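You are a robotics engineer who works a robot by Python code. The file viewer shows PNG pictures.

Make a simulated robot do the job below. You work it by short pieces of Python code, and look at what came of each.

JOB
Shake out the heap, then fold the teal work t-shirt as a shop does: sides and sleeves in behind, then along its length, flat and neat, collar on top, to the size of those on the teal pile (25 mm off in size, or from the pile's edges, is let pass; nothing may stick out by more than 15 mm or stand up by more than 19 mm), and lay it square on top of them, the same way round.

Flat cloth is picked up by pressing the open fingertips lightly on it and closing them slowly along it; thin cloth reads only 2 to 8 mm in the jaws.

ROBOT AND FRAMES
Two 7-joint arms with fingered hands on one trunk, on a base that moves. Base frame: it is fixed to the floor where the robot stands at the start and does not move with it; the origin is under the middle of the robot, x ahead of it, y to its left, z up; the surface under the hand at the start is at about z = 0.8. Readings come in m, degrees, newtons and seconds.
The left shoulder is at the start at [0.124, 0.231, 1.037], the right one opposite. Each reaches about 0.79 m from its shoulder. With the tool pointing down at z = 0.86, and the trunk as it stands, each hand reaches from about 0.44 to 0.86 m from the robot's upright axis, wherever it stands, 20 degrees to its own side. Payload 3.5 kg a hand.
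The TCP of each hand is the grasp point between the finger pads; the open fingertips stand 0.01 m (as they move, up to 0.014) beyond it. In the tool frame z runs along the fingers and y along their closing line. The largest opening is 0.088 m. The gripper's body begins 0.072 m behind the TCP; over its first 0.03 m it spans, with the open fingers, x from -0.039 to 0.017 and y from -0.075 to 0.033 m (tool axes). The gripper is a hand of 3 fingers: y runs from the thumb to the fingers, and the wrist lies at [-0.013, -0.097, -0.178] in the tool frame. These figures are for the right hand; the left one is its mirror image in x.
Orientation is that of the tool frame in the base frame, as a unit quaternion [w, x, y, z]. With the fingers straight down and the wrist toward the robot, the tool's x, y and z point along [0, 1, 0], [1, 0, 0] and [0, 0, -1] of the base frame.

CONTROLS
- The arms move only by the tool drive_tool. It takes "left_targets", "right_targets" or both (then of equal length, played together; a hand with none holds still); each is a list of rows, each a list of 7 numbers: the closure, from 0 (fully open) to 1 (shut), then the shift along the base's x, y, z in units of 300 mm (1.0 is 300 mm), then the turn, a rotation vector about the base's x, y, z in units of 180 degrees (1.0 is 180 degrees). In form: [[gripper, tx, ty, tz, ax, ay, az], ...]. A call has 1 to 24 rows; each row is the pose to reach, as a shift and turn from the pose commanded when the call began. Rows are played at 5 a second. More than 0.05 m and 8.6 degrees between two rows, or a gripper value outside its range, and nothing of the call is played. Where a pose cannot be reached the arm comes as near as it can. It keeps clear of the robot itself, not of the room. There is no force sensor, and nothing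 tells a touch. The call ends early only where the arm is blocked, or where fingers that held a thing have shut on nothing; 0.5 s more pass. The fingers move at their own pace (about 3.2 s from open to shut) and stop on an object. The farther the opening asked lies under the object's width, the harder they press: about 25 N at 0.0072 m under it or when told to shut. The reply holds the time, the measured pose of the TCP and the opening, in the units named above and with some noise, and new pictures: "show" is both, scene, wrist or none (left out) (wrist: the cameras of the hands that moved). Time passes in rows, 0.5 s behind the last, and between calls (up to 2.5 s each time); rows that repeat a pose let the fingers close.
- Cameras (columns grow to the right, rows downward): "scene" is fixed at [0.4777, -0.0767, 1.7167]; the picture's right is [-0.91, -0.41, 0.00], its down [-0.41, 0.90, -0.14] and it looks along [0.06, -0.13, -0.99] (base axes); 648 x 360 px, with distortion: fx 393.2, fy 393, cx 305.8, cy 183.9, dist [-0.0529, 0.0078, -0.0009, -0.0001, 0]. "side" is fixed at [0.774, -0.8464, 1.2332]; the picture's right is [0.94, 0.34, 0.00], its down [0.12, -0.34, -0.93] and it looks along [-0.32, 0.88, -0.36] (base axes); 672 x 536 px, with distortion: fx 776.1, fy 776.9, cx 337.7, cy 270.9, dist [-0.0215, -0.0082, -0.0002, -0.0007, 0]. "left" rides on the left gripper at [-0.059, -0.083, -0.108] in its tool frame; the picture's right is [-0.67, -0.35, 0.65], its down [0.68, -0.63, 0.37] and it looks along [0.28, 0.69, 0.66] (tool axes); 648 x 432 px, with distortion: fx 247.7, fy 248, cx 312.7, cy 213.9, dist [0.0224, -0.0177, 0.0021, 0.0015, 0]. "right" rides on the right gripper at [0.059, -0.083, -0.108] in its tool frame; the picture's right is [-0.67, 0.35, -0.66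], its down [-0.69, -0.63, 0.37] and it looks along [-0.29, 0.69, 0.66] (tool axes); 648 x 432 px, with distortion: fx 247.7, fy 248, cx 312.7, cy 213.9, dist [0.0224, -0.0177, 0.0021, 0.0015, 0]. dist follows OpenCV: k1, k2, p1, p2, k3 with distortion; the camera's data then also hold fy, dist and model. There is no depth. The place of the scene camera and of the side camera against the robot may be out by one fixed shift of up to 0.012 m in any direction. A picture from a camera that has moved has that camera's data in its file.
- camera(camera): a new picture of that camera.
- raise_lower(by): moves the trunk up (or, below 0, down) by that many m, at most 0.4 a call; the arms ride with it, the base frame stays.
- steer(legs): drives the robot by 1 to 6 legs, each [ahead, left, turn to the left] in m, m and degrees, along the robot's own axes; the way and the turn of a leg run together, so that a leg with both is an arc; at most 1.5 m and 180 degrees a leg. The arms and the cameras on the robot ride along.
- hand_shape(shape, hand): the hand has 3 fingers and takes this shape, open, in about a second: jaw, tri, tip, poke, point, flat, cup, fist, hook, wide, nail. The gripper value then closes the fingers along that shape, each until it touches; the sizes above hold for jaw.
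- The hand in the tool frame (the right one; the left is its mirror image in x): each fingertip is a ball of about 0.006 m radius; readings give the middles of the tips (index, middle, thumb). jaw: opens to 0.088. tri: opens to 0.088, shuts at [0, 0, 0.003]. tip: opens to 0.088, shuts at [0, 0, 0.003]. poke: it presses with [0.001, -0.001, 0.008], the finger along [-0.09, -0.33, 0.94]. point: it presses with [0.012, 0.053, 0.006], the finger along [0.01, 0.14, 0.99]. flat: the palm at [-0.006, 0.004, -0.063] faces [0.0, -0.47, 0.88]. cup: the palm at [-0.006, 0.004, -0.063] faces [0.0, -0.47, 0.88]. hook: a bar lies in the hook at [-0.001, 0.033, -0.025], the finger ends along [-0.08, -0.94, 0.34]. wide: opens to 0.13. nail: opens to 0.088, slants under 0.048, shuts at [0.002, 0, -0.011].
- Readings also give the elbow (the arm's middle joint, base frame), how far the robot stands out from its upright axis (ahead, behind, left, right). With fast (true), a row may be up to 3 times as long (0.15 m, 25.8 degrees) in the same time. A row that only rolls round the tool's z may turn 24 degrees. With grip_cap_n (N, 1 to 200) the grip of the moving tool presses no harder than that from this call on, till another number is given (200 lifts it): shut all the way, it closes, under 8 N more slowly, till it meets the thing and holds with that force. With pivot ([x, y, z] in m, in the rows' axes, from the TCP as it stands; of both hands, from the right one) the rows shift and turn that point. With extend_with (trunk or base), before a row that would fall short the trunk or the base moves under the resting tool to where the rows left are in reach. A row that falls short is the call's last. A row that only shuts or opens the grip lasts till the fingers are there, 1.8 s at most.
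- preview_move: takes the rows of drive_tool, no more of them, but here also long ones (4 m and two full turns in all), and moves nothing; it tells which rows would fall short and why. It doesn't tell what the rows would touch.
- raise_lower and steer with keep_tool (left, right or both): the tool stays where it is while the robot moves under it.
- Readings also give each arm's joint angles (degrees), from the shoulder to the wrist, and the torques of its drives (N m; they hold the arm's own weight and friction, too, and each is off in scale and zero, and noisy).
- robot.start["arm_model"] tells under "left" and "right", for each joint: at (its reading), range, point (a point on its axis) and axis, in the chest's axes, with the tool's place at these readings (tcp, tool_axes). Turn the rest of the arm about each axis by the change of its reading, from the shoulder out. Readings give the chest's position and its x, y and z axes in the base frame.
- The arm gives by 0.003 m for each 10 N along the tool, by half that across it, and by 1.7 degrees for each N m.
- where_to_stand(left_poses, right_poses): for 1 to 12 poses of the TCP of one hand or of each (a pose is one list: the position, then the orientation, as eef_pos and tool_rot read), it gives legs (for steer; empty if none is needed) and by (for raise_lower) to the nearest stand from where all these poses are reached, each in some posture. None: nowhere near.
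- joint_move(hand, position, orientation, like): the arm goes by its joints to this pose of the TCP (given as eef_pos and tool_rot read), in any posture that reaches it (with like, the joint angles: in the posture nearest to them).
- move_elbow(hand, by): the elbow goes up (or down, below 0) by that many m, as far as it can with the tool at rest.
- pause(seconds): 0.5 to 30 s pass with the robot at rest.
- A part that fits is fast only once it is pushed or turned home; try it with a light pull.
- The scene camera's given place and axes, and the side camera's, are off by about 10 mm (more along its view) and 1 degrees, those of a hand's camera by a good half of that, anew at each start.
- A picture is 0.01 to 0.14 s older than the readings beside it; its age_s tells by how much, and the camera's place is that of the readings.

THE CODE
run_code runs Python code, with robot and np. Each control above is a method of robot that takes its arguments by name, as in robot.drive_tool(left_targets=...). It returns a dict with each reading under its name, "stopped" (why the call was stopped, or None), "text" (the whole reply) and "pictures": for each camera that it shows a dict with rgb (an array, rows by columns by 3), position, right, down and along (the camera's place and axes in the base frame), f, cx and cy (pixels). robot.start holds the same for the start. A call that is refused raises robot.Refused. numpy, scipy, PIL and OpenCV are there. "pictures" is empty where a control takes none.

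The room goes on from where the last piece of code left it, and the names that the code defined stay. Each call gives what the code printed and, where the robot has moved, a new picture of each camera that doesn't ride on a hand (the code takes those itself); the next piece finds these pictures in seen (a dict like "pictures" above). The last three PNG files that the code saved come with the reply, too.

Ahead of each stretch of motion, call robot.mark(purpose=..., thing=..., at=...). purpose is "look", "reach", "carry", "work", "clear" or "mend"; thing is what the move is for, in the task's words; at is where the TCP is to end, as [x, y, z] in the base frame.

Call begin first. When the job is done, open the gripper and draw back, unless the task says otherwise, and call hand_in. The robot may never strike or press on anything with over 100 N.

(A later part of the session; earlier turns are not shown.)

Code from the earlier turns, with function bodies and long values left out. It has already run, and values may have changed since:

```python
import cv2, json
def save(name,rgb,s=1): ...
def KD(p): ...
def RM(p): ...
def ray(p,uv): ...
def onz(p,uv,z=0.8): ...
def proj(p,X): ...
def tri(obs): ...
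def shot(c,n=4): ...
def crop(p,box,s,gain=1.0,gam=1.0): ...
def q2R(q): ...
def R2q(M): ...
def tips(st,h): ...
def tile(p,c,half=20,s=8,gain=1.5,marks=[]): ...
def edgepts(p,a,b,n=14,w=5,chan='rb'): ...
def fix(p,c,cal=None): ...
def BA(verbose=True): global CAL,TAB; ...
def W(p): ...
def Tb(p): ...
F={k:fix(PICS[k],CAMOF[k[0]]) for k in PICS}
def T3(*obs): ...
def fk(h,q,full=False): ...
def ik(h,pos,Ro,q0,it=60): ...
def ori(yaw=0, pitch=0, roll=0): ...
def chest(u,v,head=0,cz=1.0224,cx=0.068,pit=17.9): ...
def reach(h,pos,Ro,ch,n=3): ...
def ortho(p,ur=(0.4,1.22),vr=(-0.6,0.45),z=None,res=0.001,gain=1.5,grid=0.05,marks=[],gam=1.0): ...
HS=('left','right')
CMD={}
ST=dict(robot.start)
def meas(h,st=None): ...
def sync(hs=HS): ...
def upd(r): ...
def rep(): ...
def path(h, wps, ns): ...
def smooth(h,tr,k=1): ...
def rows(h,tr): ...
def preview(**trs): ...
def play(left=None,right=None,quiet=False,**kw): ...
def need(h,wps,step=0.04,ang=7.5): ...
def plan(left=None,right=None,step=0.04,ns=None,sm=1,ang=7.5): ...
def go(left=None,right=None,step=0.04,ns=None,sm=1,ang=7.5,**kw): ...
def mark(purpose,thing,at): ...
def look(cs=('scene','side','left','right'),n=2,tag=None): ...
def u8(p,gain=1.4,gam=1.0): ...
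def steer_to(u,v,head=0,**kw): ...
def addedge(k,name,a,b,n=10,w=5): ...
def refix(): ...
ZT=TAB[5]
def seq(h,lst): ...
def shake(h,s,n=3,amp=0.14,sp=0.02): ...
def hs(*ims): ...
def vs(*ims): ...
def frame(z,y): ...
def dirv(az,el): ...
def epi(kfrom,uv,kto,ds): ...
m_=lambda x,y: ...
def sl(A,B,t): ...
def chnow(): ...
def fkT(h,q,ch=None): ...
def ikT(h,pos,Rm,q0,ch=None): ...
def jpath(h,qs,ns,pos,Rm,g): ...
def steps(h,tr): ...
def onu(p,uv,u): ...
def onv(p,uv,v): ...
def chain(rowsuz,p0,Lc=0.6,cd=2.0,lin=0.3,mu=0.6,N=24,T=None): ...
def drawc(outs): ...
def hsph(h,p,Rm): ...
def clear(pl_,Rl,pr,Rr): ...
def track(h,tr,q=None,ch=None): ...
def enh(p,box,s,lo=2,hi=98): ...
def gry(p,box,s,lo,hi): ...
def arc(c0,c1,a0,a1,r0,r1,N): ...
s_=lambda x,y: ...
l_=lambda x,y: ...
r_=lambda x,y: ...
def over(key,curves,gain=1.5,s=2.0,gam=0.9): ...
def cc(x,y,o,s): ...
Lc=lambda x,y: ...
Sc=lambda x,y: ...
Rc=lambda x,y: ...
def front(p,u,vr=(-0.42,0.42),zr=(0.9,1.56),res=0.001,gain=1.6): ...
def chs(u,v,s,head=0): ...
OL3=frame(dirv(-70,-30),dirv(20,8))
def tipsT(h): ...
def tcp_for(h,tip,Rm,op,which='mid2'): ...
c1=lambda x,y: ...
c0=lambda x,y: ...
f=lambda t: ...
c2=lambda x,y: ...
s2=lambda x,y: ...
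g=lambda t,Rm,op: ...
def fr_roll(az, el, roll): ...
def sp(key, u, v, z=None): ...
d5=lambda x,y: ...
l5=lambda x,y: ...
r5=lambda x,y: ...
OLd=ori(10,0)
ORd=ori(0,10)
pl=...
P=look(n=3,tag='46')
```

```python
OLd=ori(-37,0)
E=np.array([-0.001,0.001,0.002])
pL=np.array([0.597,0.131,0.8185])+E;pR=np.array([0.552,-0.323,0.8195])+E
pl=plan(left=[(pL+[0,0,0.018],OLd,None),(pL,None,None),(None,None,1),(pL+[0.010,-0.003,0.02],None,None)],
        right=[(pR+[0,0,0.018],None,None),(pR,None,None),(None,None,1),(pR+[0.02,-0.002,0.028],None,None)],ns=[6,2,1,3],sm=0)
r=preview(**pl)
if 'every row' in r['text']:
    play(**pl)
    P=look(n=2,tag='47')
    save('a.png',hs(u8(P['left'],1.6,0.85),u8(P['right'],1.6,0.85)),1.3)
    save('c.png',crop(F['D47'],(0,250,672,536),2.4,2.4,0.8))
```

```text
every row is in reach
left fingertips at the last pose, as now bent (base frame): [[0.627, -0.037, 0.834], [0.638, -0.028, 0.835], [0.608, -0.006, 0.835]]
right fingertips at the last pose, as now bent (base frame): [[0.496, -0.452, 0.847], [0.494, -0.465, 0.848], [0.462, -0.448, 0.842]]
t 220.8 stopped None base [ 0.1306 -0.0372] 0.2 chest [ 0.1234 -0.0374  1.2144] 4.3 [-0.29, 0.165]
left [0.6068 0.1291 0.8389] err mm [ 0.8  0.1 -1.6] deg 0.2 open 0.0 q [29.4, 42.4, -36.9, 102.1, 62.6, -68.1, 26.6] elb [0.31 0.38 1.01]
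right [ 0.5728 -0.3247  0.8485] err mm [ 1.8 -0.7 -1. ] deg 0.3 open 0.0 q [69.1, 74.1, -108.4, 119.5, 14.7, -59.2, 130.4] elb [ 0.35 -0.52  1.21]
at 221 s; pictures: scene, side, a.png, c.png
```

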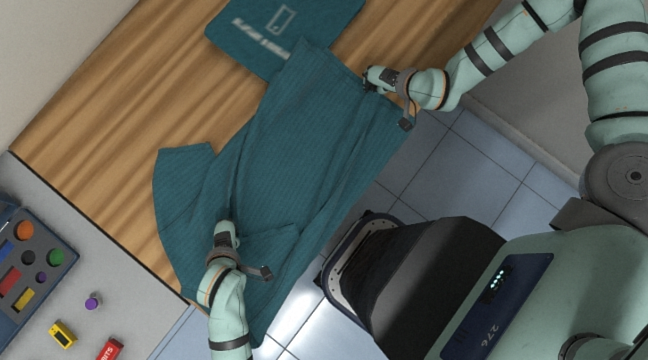

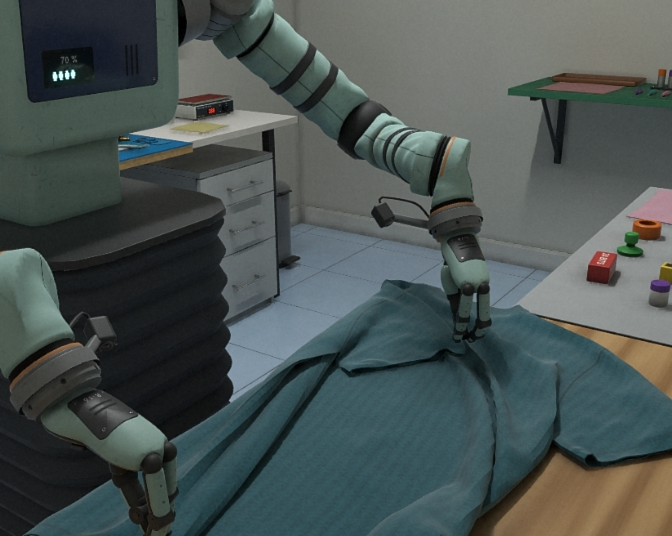

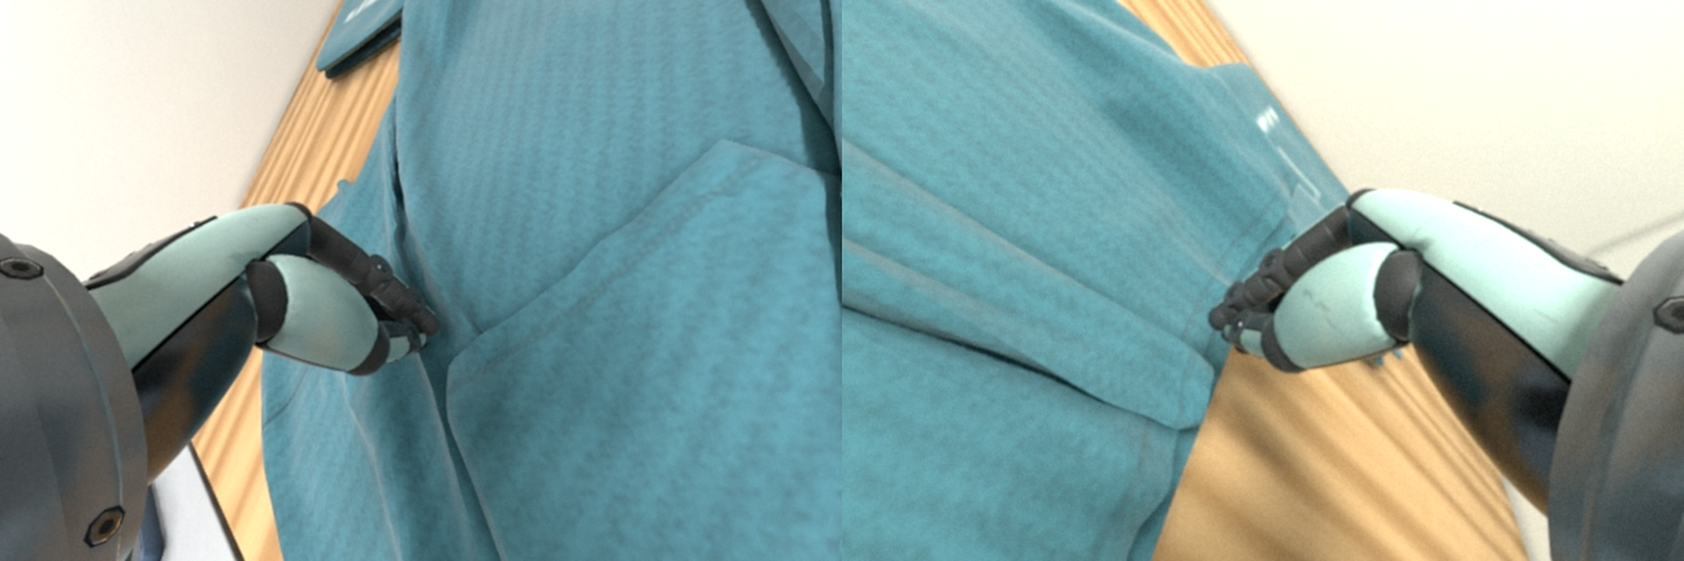

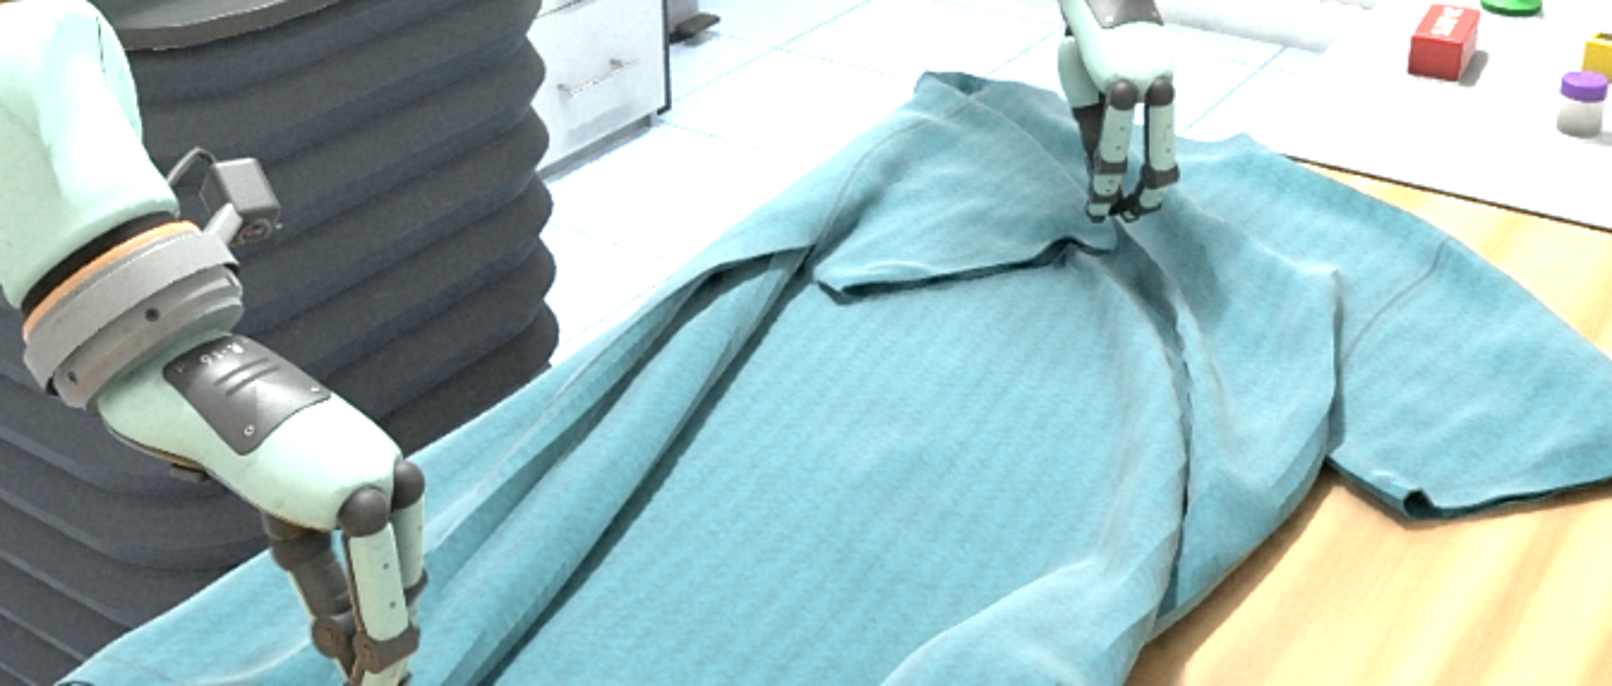

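```python
mark('mend','teal work t-shirt',(0.567,0.13,0.811))
ORd=ori(0,5)
pL=np.array([0.567,0.130,0.8115])+E;pR=np.array([0.556,-0.318,0.8135])+E
pl=plan(left=[(pL+[0.01,0,0.026],None,0.6),(pL+[0,0,0.008],None,None),(pL,None,None)],
        right=[(pR+[0.004,0,0.026],ORd,None),(pR+[0,0,0.008],None,None),(pR,None,None)],ns=[6,3,2],sm=0)
r=preview(**pl)
if 'every row' in r['text']:
    play(**pl)
    print(tipsT('left'),tipsT('right'))
    for h in HS: print(ST[h+'_torques'] if h+'_torques' in ST else [k for k in ST if h in k])
    P=look(n=2,tag='48')
    save('a.png',hs(crop(F['L48'],(220,170,440,350),3.6,1.8,0.8),crop(F['R48'],(200,170,420,350),3.6,1.8,0.8)))
    save('c.png',crop(F['D48'],(330,290,560,420),6,2.4,0.8))
```

```text
every row is in reach
left fingertips at the last pose, as now bent (base frame): [[0.577, -0.012, 0.809], [0.591, -0.004, 0.807], [0.582, -0.006, 0.81]]
right fingertips at the last pose, as now bent (base frame): [[0.467, -0.435, 0.811], [0.463, -0.452, 0.811], [0.464, -0.443, 0.814]]
t 224.1 stopped None base [ 0.1306 -0.0372] 0.2 chest [ 0.1225 -0.0373  1.2144] 4.3 [-0.29, 0.165]
left [0.567  0.131  0.8128] err mm [ 1.   0.  -0.7] deg 0.2 open 0.0337 q [22.5, 43.3, -37.6, 107.1, 56.6, -65.2, 27.8] elb [0.28 0.39 1.  ]
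right [ 0.5563 -0.3181  0.8143] err mm [ 1.3 -1.1 -1.2] deg 0.3 open 0.0 q [66.7, 70.1, -108.9, 116.4, 17.7, -58.3, 128.7] elb [ 0.36 -0.51  1.19]
[[0.5825 0.1132 0.8089]
 [0.592  0.1247 0.8087]
 [0.5467 0.1459 0.8106]] [[ 0.5532 -0.3127  0.8127]
 [ 0.5531 -0.3253  0.8141]
 [ 0.5645 -0.3193  0.8153]]
['left_eef_pos', 'left_tool_rot', 'left_opening', 'left_shape', 'left_fingertips', 'left_joint angles', 'left_joint torques', 'left_elbow', 'trunk travel left (down, up)', "left joints allow a turn about the tool's z of"]
['right_eef_pos', 'right_tool_rot', 'right_opening', 'right_shape', 'right_fingertips', 'right_joint angles', 'right_joint torques', 'right_elbow', "right joints allow a turn about the tool's z of"]
at 224 s; pictures: scene, side, a.png, c.png
```

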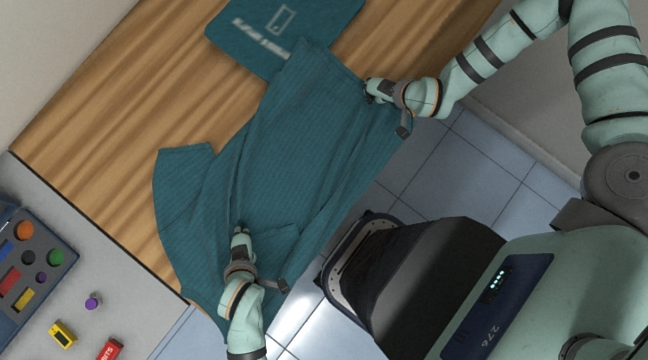

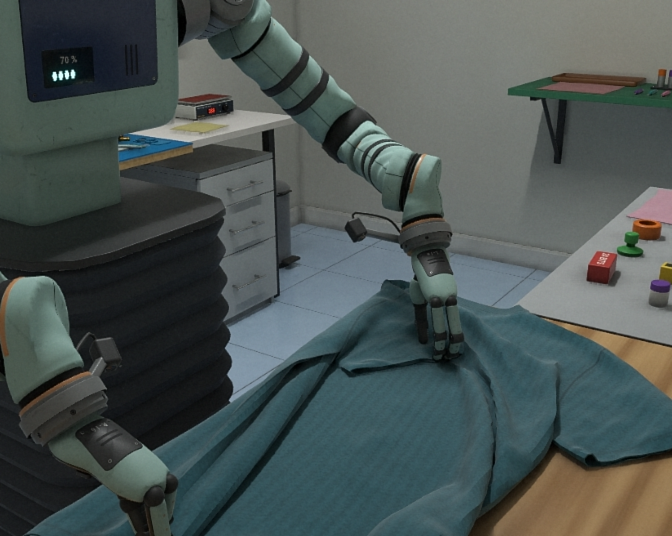

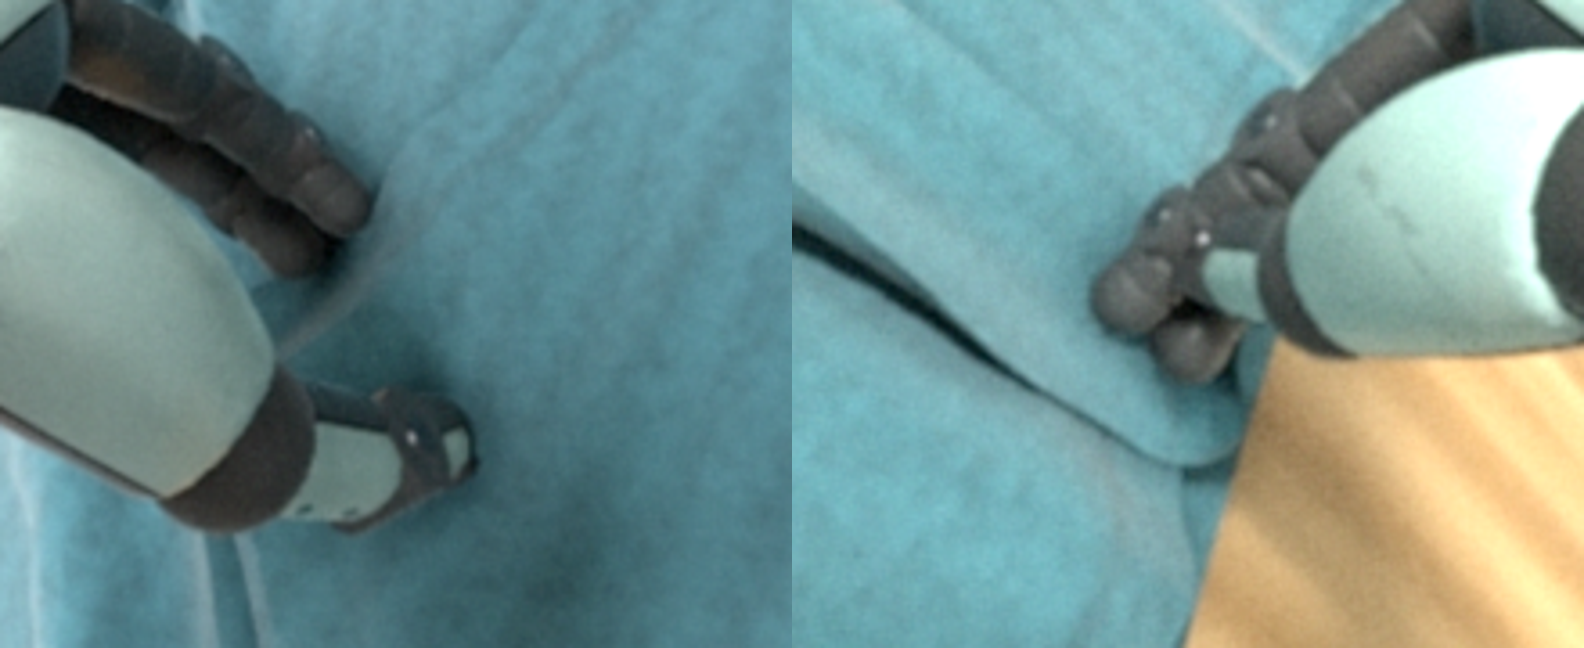

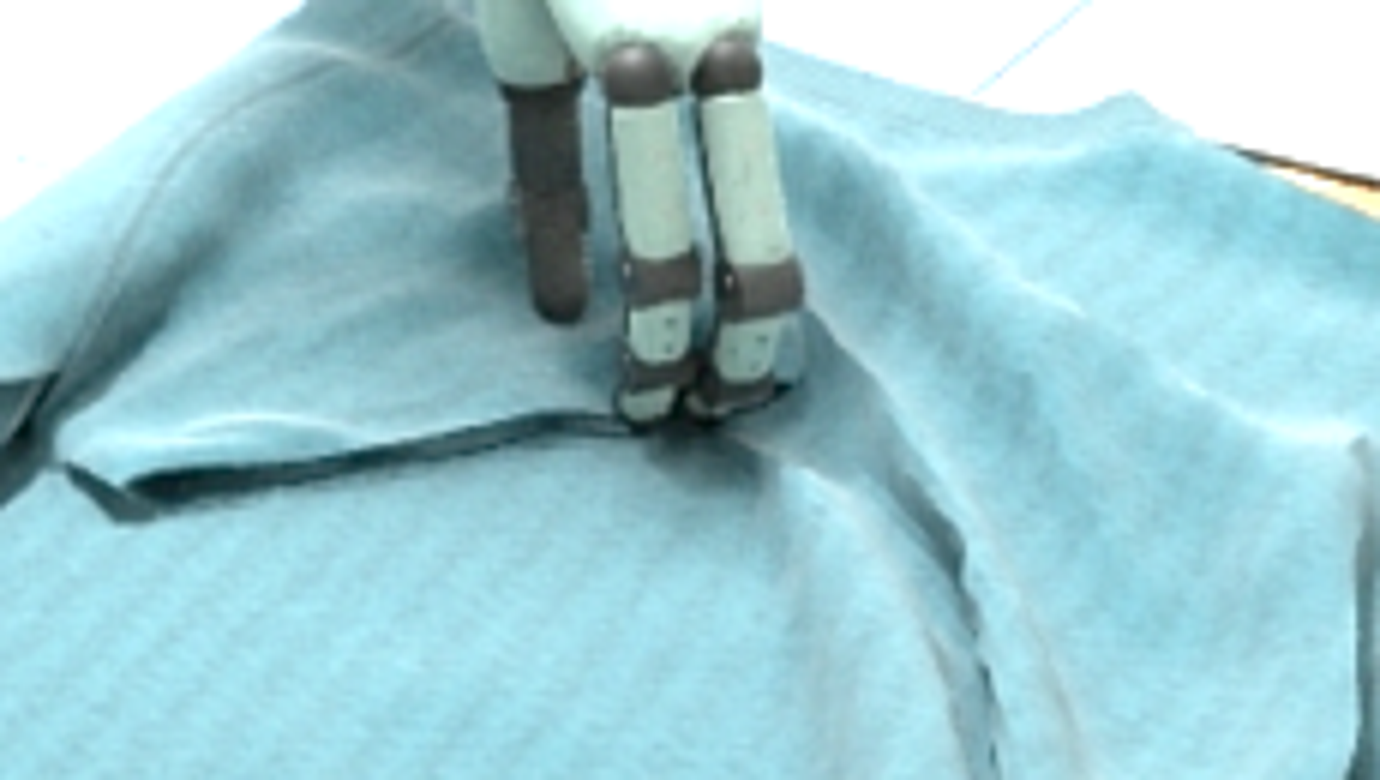

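```python
OLd=ori(-37,2.5)
pL2=pL-[0,0,0.0028];pR2=pR-[0,0,0.0035]
pl=plan(left=[(pL2,OLd,None),(None,None,1),(None,None,None)],
        right=[(pR2,None,None),(pR2+[0.045,-0.004,-0.001],None,None),(pR2+[0.062,-0.006,-0.002],None,None)],ns=[1,8,3],sm=0)
r=preview(**pl)
if 'every row' in r['text']:
    mark('work','teal work t-shirt',pR2+[0.062,-0.006,-0.002])
    play(**pl)
    print(tipsT('left'),tipsT('right'))
    P=look(n=2,tag='49')
    save('a.png',hs(crop(F['L49'],(220,170,440,350),3.6,1.8,0.8),crop(F['R49'],(100,130,420,400),2.4,1.8,0.8)))
    save('b.png',ortho(P['scene'],ur=(0.38,0.92),vr=(-0.45,0.36),res=0.0007,gain=1.9))
    save('c.png',crop(F['D49'],(0,250,672,536),2.4,2.4,0.8))
```

```text
every row is in reach
left fingertips at the last pose, as now bent (base frame): [[0.592, -0.029, 0.807], [0.603, -0.021, 0.807], [0.566, 0.011, 0.806]]
right fingertips at the last pose, as now bent (base frame): [[0.521, -0.456, 0.807], [0.517, -0.469, 0.808], [0.532, -0.466, 0.81]]
t 227.2 stopped None base [ 0.1306 -0.0372] 0.2 chest [ 0.1211 -0.0366  1.2146] 4.2 [-0.29, 0.165]
left [0.5662 0.1314 0.8108] err mm [0.2 0.4 0.1] deg 0.1 open 0.0062 q [20.7, 43.3, -37.0, 107.1, 54.6, -61.2, 25.7] elb [0.27 0.39 1.  ]
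right [ 0.6177 -0.3233  0.812 ] err mm [ 0.7 -0.3  2. ] deg 0.1 open 0.0 q [71.1, 65.0, -109.3, 103.2, 21.9, -47.5, 122.4] elb [ 0.39 -0.49  1.19]
[[0.571  0.1221 0.8078]
 [0.5762 0.1353 0.8102]
 [0.5642 0.1316 0.8119]] [[ 0.614  -0.318   0.8106]
 [ 0.6145 -0.3305  0.8117]
 [ 0.6276 -0.3243  0.8145]]
at 229 s; pictures: scene, side, a.png, b.png, c.png
```

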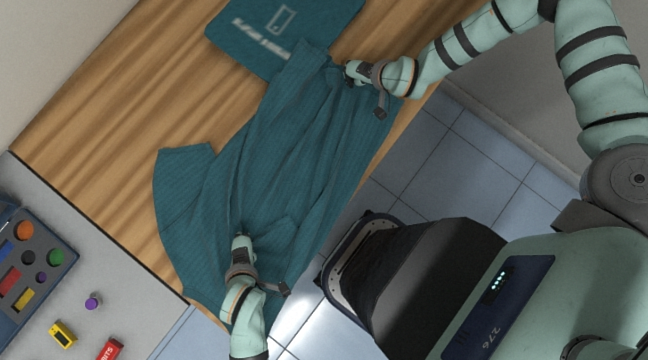

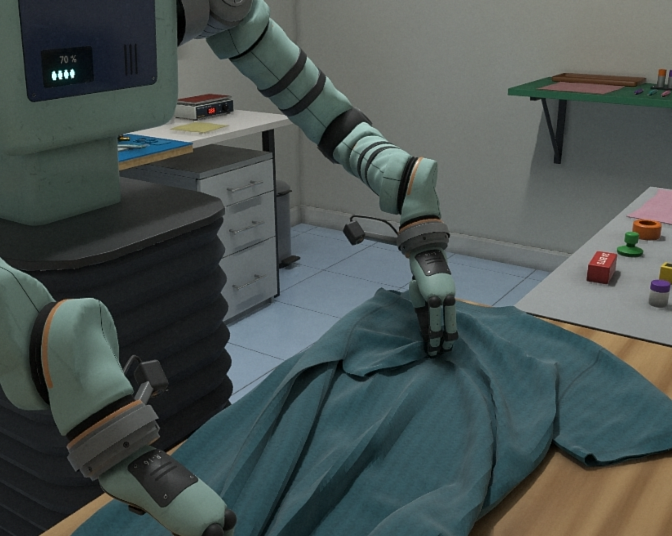

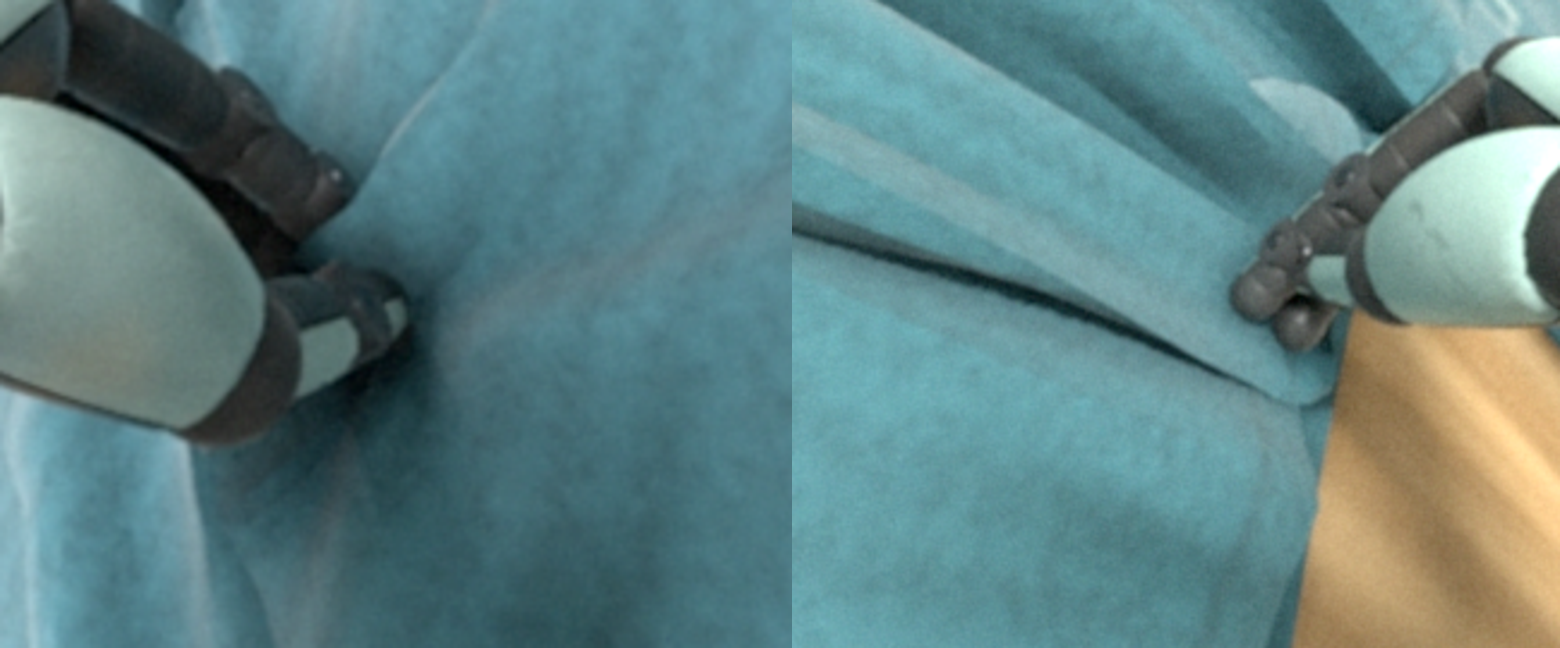

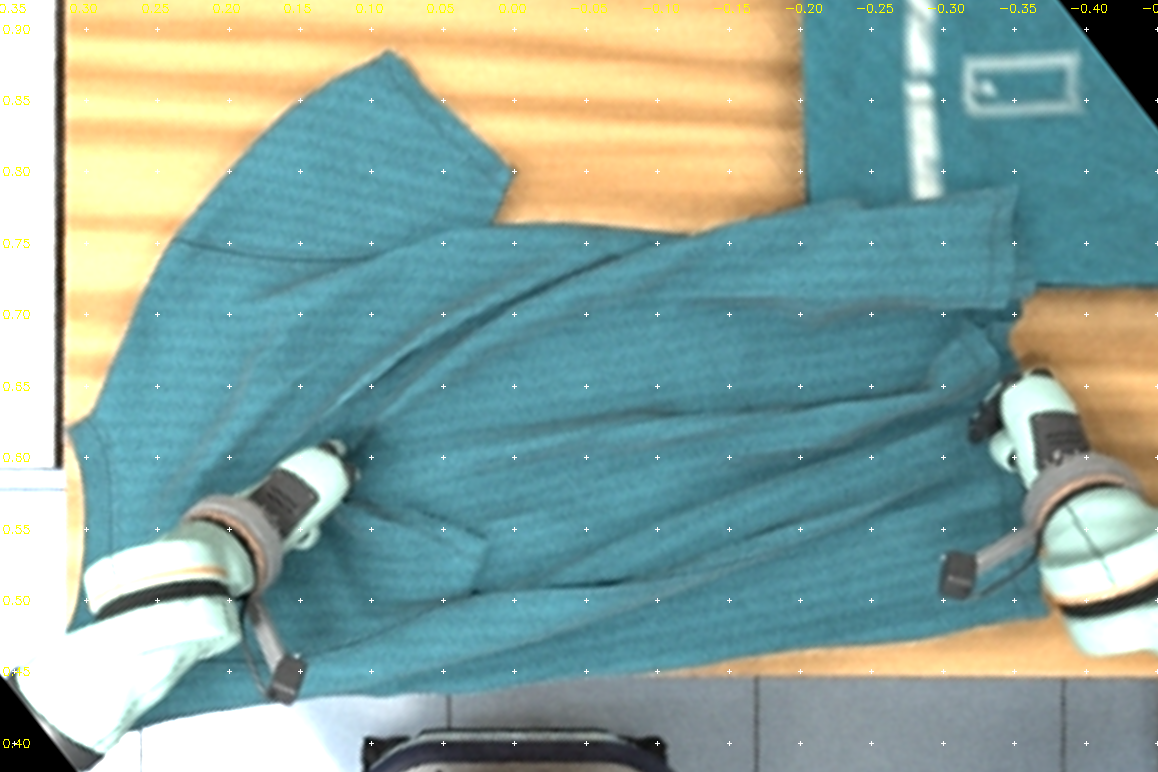

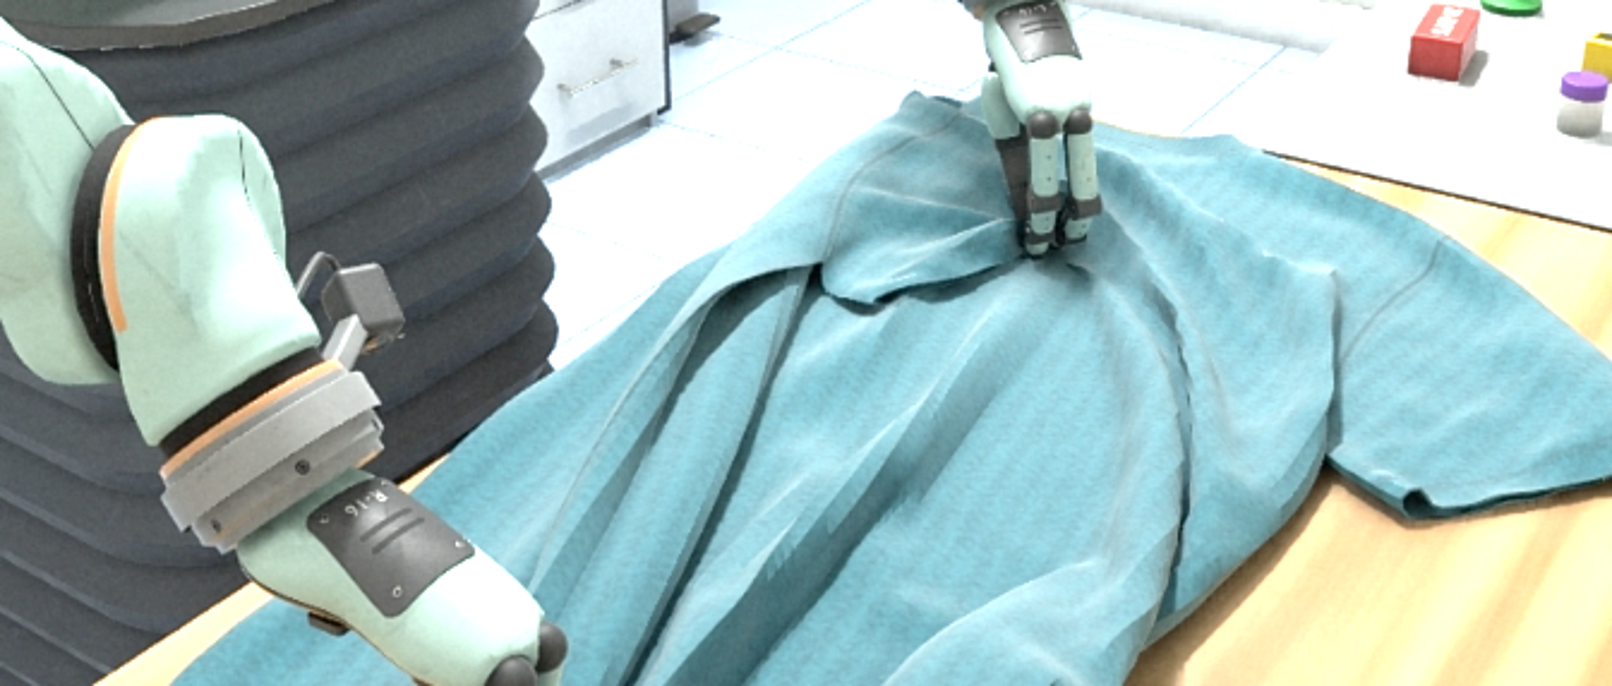

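```python
mark('mend','teal work t-shirt',pR2+[0.004,0,0])
pl=plan(left=[(None,None,0.6),(None,None,None),(pL2+[0,0,0.035],None,None)],
        right=[(pR2+[0.018,-0.002,0.0005],None,None),(pR2+[0.003,-0.001,0.001],None,None),(pR2+[0.003,-0.004,0.035],None,None)],ns=[8,3,2],sm=0)
r=preview(**pl)
if 'every row' in r['text']:
    play(**pl)
    P=look(n=2,tag='50')
    save('a.png',hs(u8(P['left'],1.6,0.85),u8(P['right'],1.6,0.85)),1.3)
    save('b.png',ortho(P['scene'],ur=(0.38,0.92),vr=(-0.45,0.36),res=0.0007,gain=1.9))
    save('c.png',crop(F['D50'],(0,250,672,536),2.4,2.4,0.8))
```

```text
every row is in reach
left fingertips at the last pose, as now bent (base frame): [[0.584, -0.019, 0.84], [0.592, -0.007, 0.842], [0.579, -0.008, 0.844]]
right fingertips at the last pose, as now bent (base frame): [[0.464, -0.44, 0.844], [0.461, -0.453, 0.845], [0.476, -0.45, 0.847]]
t 232.0 stopped None base [ 0.1306 -0.0372] 0.1 chest [ 0.123  -0.0371  1.2145] 4.3 [-0.29, 0.165]
left [0.5666 0.1312 0.8435] err mm [ 0.6  0.2 -2.2] deg 0.2 open 0.0143 q [22.3, 45.7, -35.5, 112.2, 58.1, -66.7, 30.1] elb [0.28 0.4  1.01]
right [ 0.5592 -0.322   0.8456] err mm [ 1.2 -1.  -1.4] deg 0.3 open 0.0 q [71.7, 74.1, -110.2, 120.5, 21.5, -57.7, 126.2] elb [ 0.36 -0.52  1.22]
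at 233 s; pictures: scene, side, a.png, b.png, c.png
```

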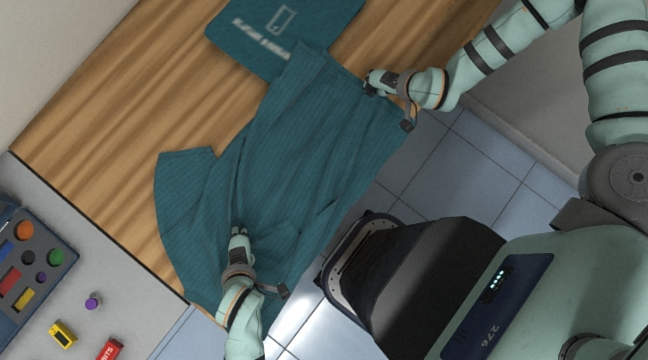

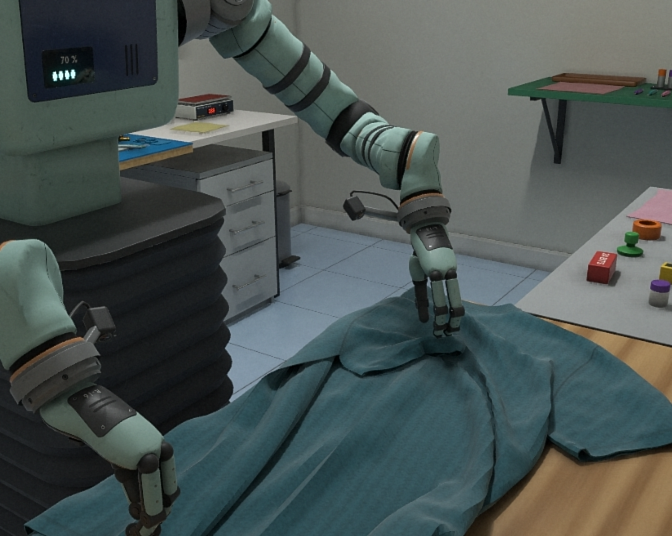

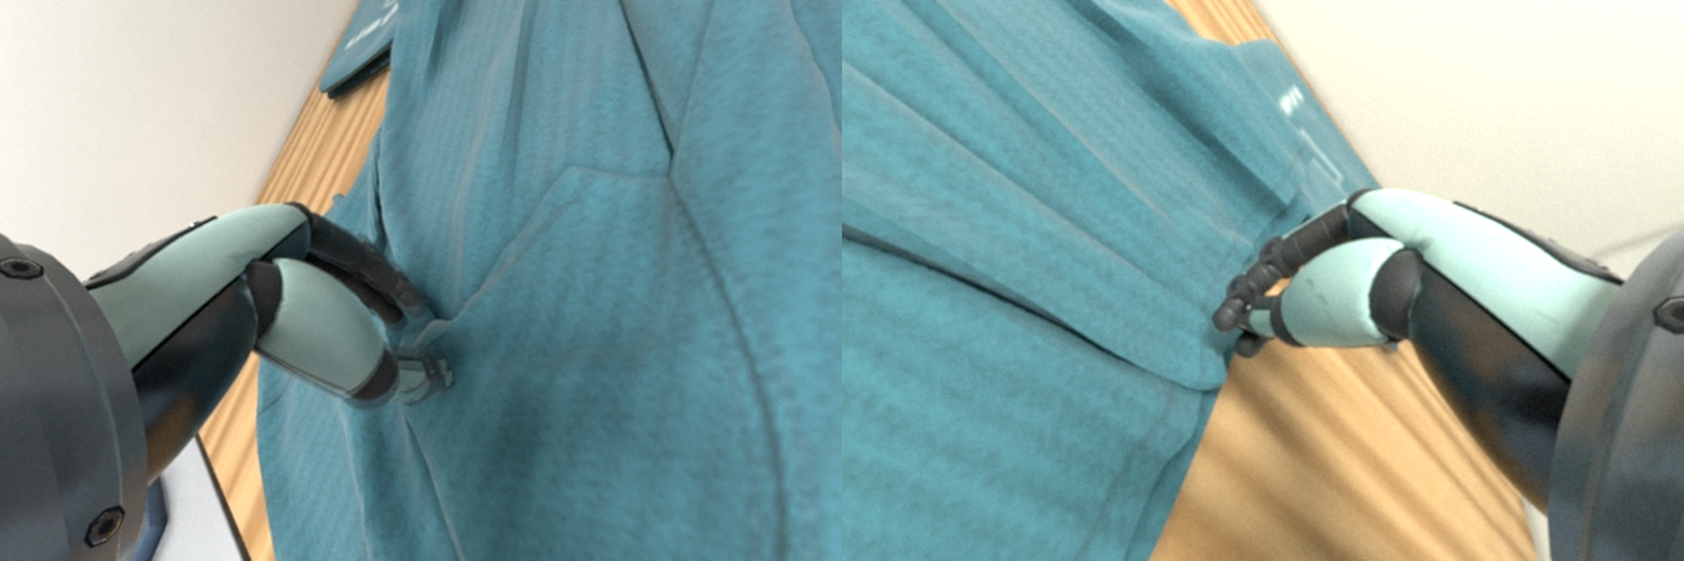

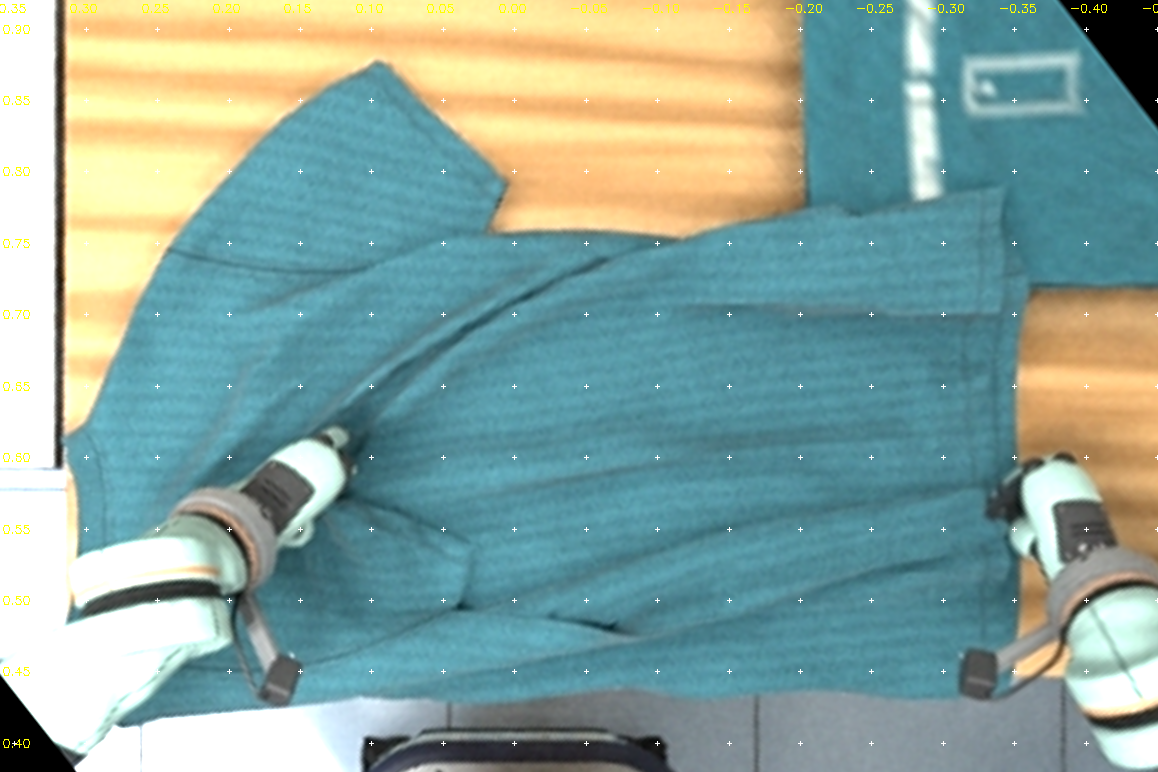

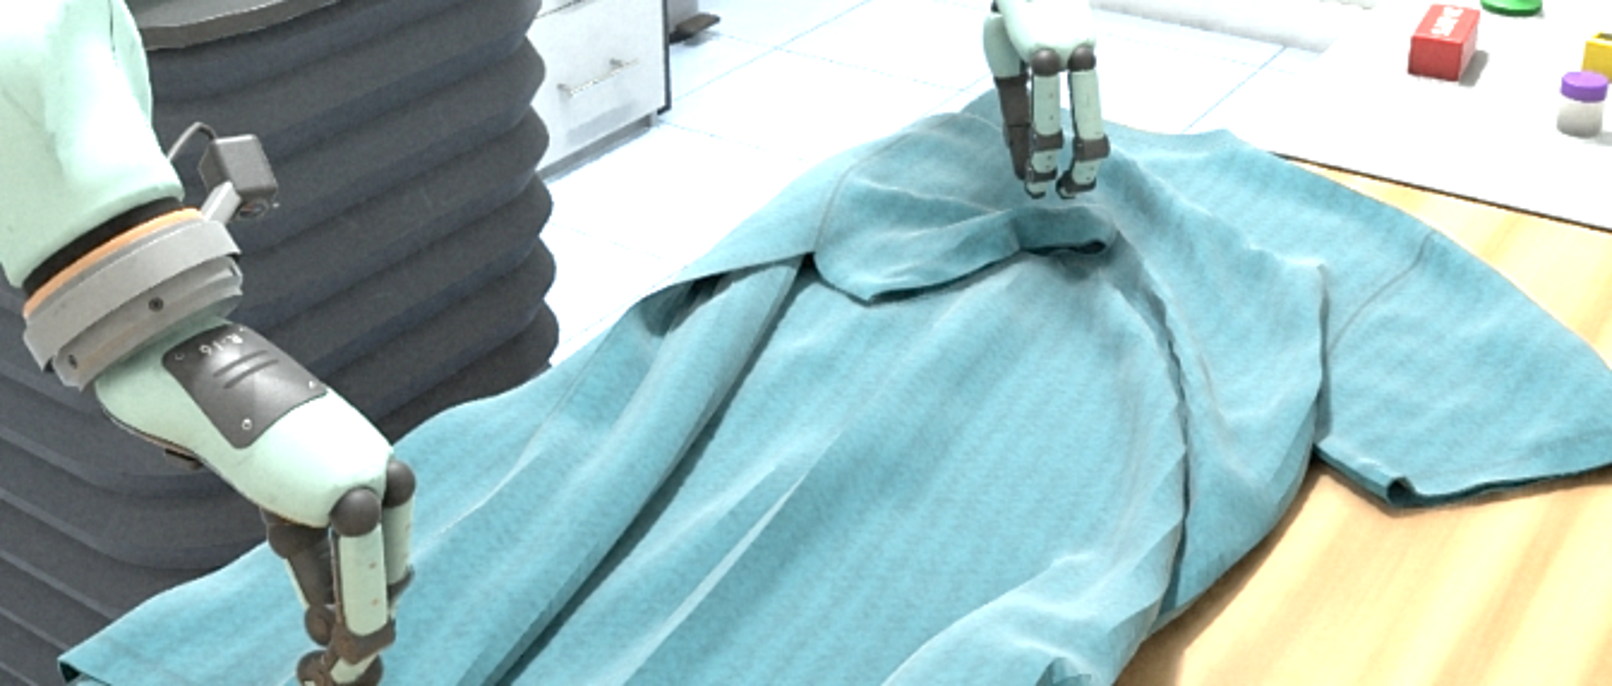

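```python
P=look(n=4,tag='50')
r=robot.camera(camera='left');print({k:r[k] for k in r if 'open' in k})
save('a.png',crop(F['L50'],(250,100,560,420),3.4,1.9,0.8))
a=crop(F['D50'],(330,290,500,400),8,2.2,0.85)
for z in (0.81,0.82,0.83):
    for s_ in np.linspace(-0.04,0.04,9):
        X=np.array([0.567+0.6*s_,0.131+0.8*s_,z]);q=proj(F['D50'],W(X))[0]
        cv2.circle(a,(int((q[0]-330+.5)*8),int((q[1]-290+.5)*8)),3,(255,0,0) if abs(s_)>1e-6 else (255,255,0),-1)
save('c.png',a)
```

```text
{}
at 233 s; pictures: a.png, c.png
```

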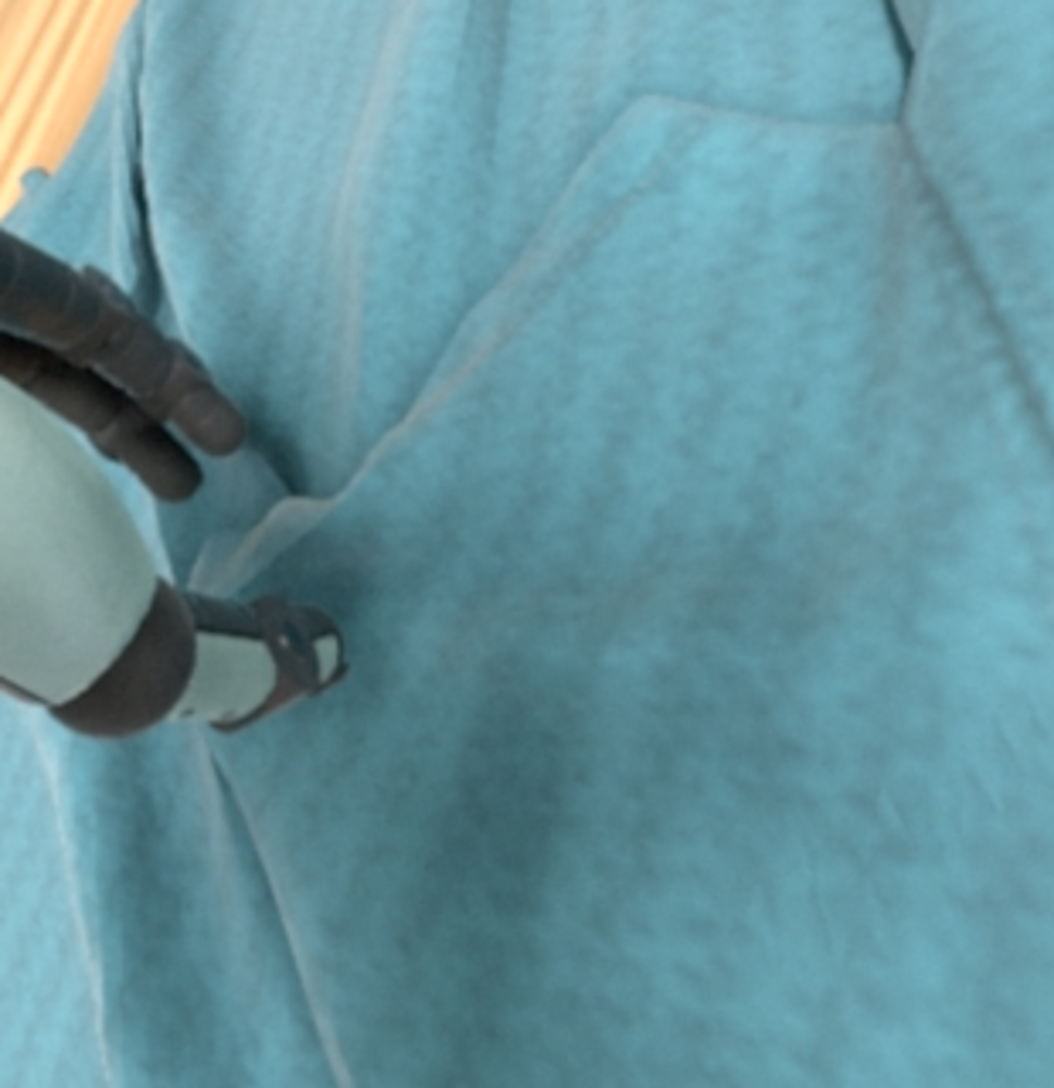

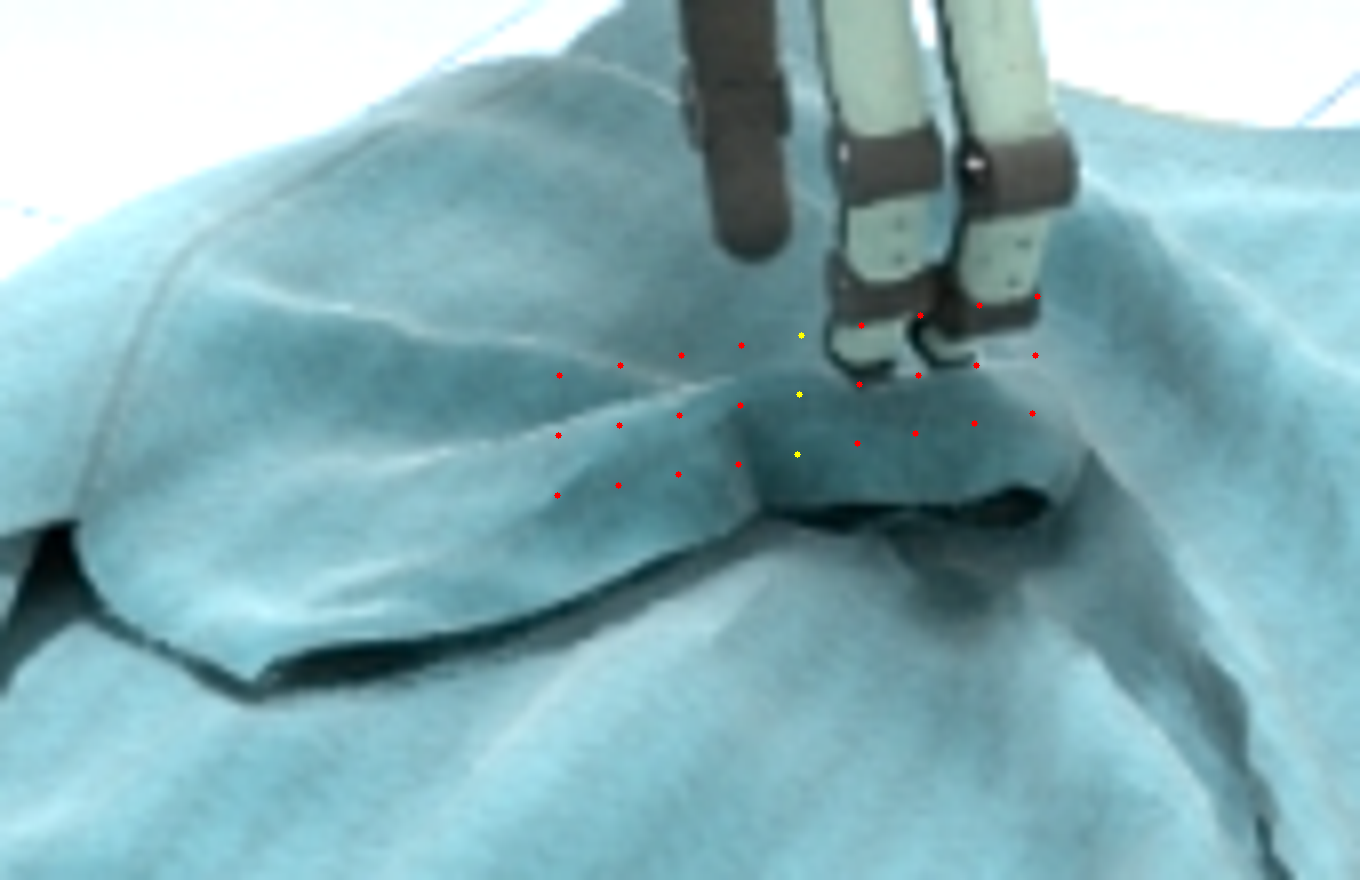

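```python
X,e=T3(('L50',cc(283,503,(250,100),3.4)),('D50',cc(800,367,(330,290),8)));print(X,e)
pL=np.array([X[0],X[1],0.8205])+E if abs(X[2]-0.825)<0.006 and np.hypot(X[0]-0.567,X[1]-0.131)<0.015 else None
print(pL)
if pL is not None:
    pl=plan(left=[(pL,None,None),(None,None,1),(pL+[0.012,-0.003,0.02],None,None)],ns=[2,1,2],sm=0)
    r=preview(**pl)
    if 'every row' in r['text']:
        mark('reach','teal work t-shirt',pL)
        play(**pl)
        P=look(cs=('scene','side','left'),n=2,tag='51')
        save('a.png',u8(P['left'],1.7,0.85),1.8)
        save('c.png',crop(F['D51'],(280,260,540,430),5.5,2.2,0.85))
```

```text
[0.572  0.1217 0.8297] [[0.4, -0.1], [0.2, -0.1]]
[0.571  0.1227 0.8225]
every row is in reach
left fingertips at the last pose, as now bent (base frame): [[0.607, -0.045, 0.839], [0.617, -0.036, 0.838], [0.58, -0.005, 0.836]]
t 237.3 stopped None base [ 0.1306 -0.0372] 0.2 chest [ 0.1232 -0.0372  1.2145] 4.3 [-0.29, 0.165]
left [0.5836 0.1197 0.8408] err mm [ 0.6  0.  -1.7] deg 0.2 open 0.0 q [25.3, 43.1, -36.7, 108.3, 58.0, -66.8, 29.6] elb [0.29 0.39 1.01]
right [ 0.5591 -0.3221  0.8451] err mm [ 1.1 -1.1 -1.9] deg 0.3 open 0.0 q [71.6, 74.1, -110.2, 120.4, 21.5, -57.7, 126.2] elb [ 0.36 -0.52  1.22]
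at 237 s; pictures: scene, side, a.png, c.png
```

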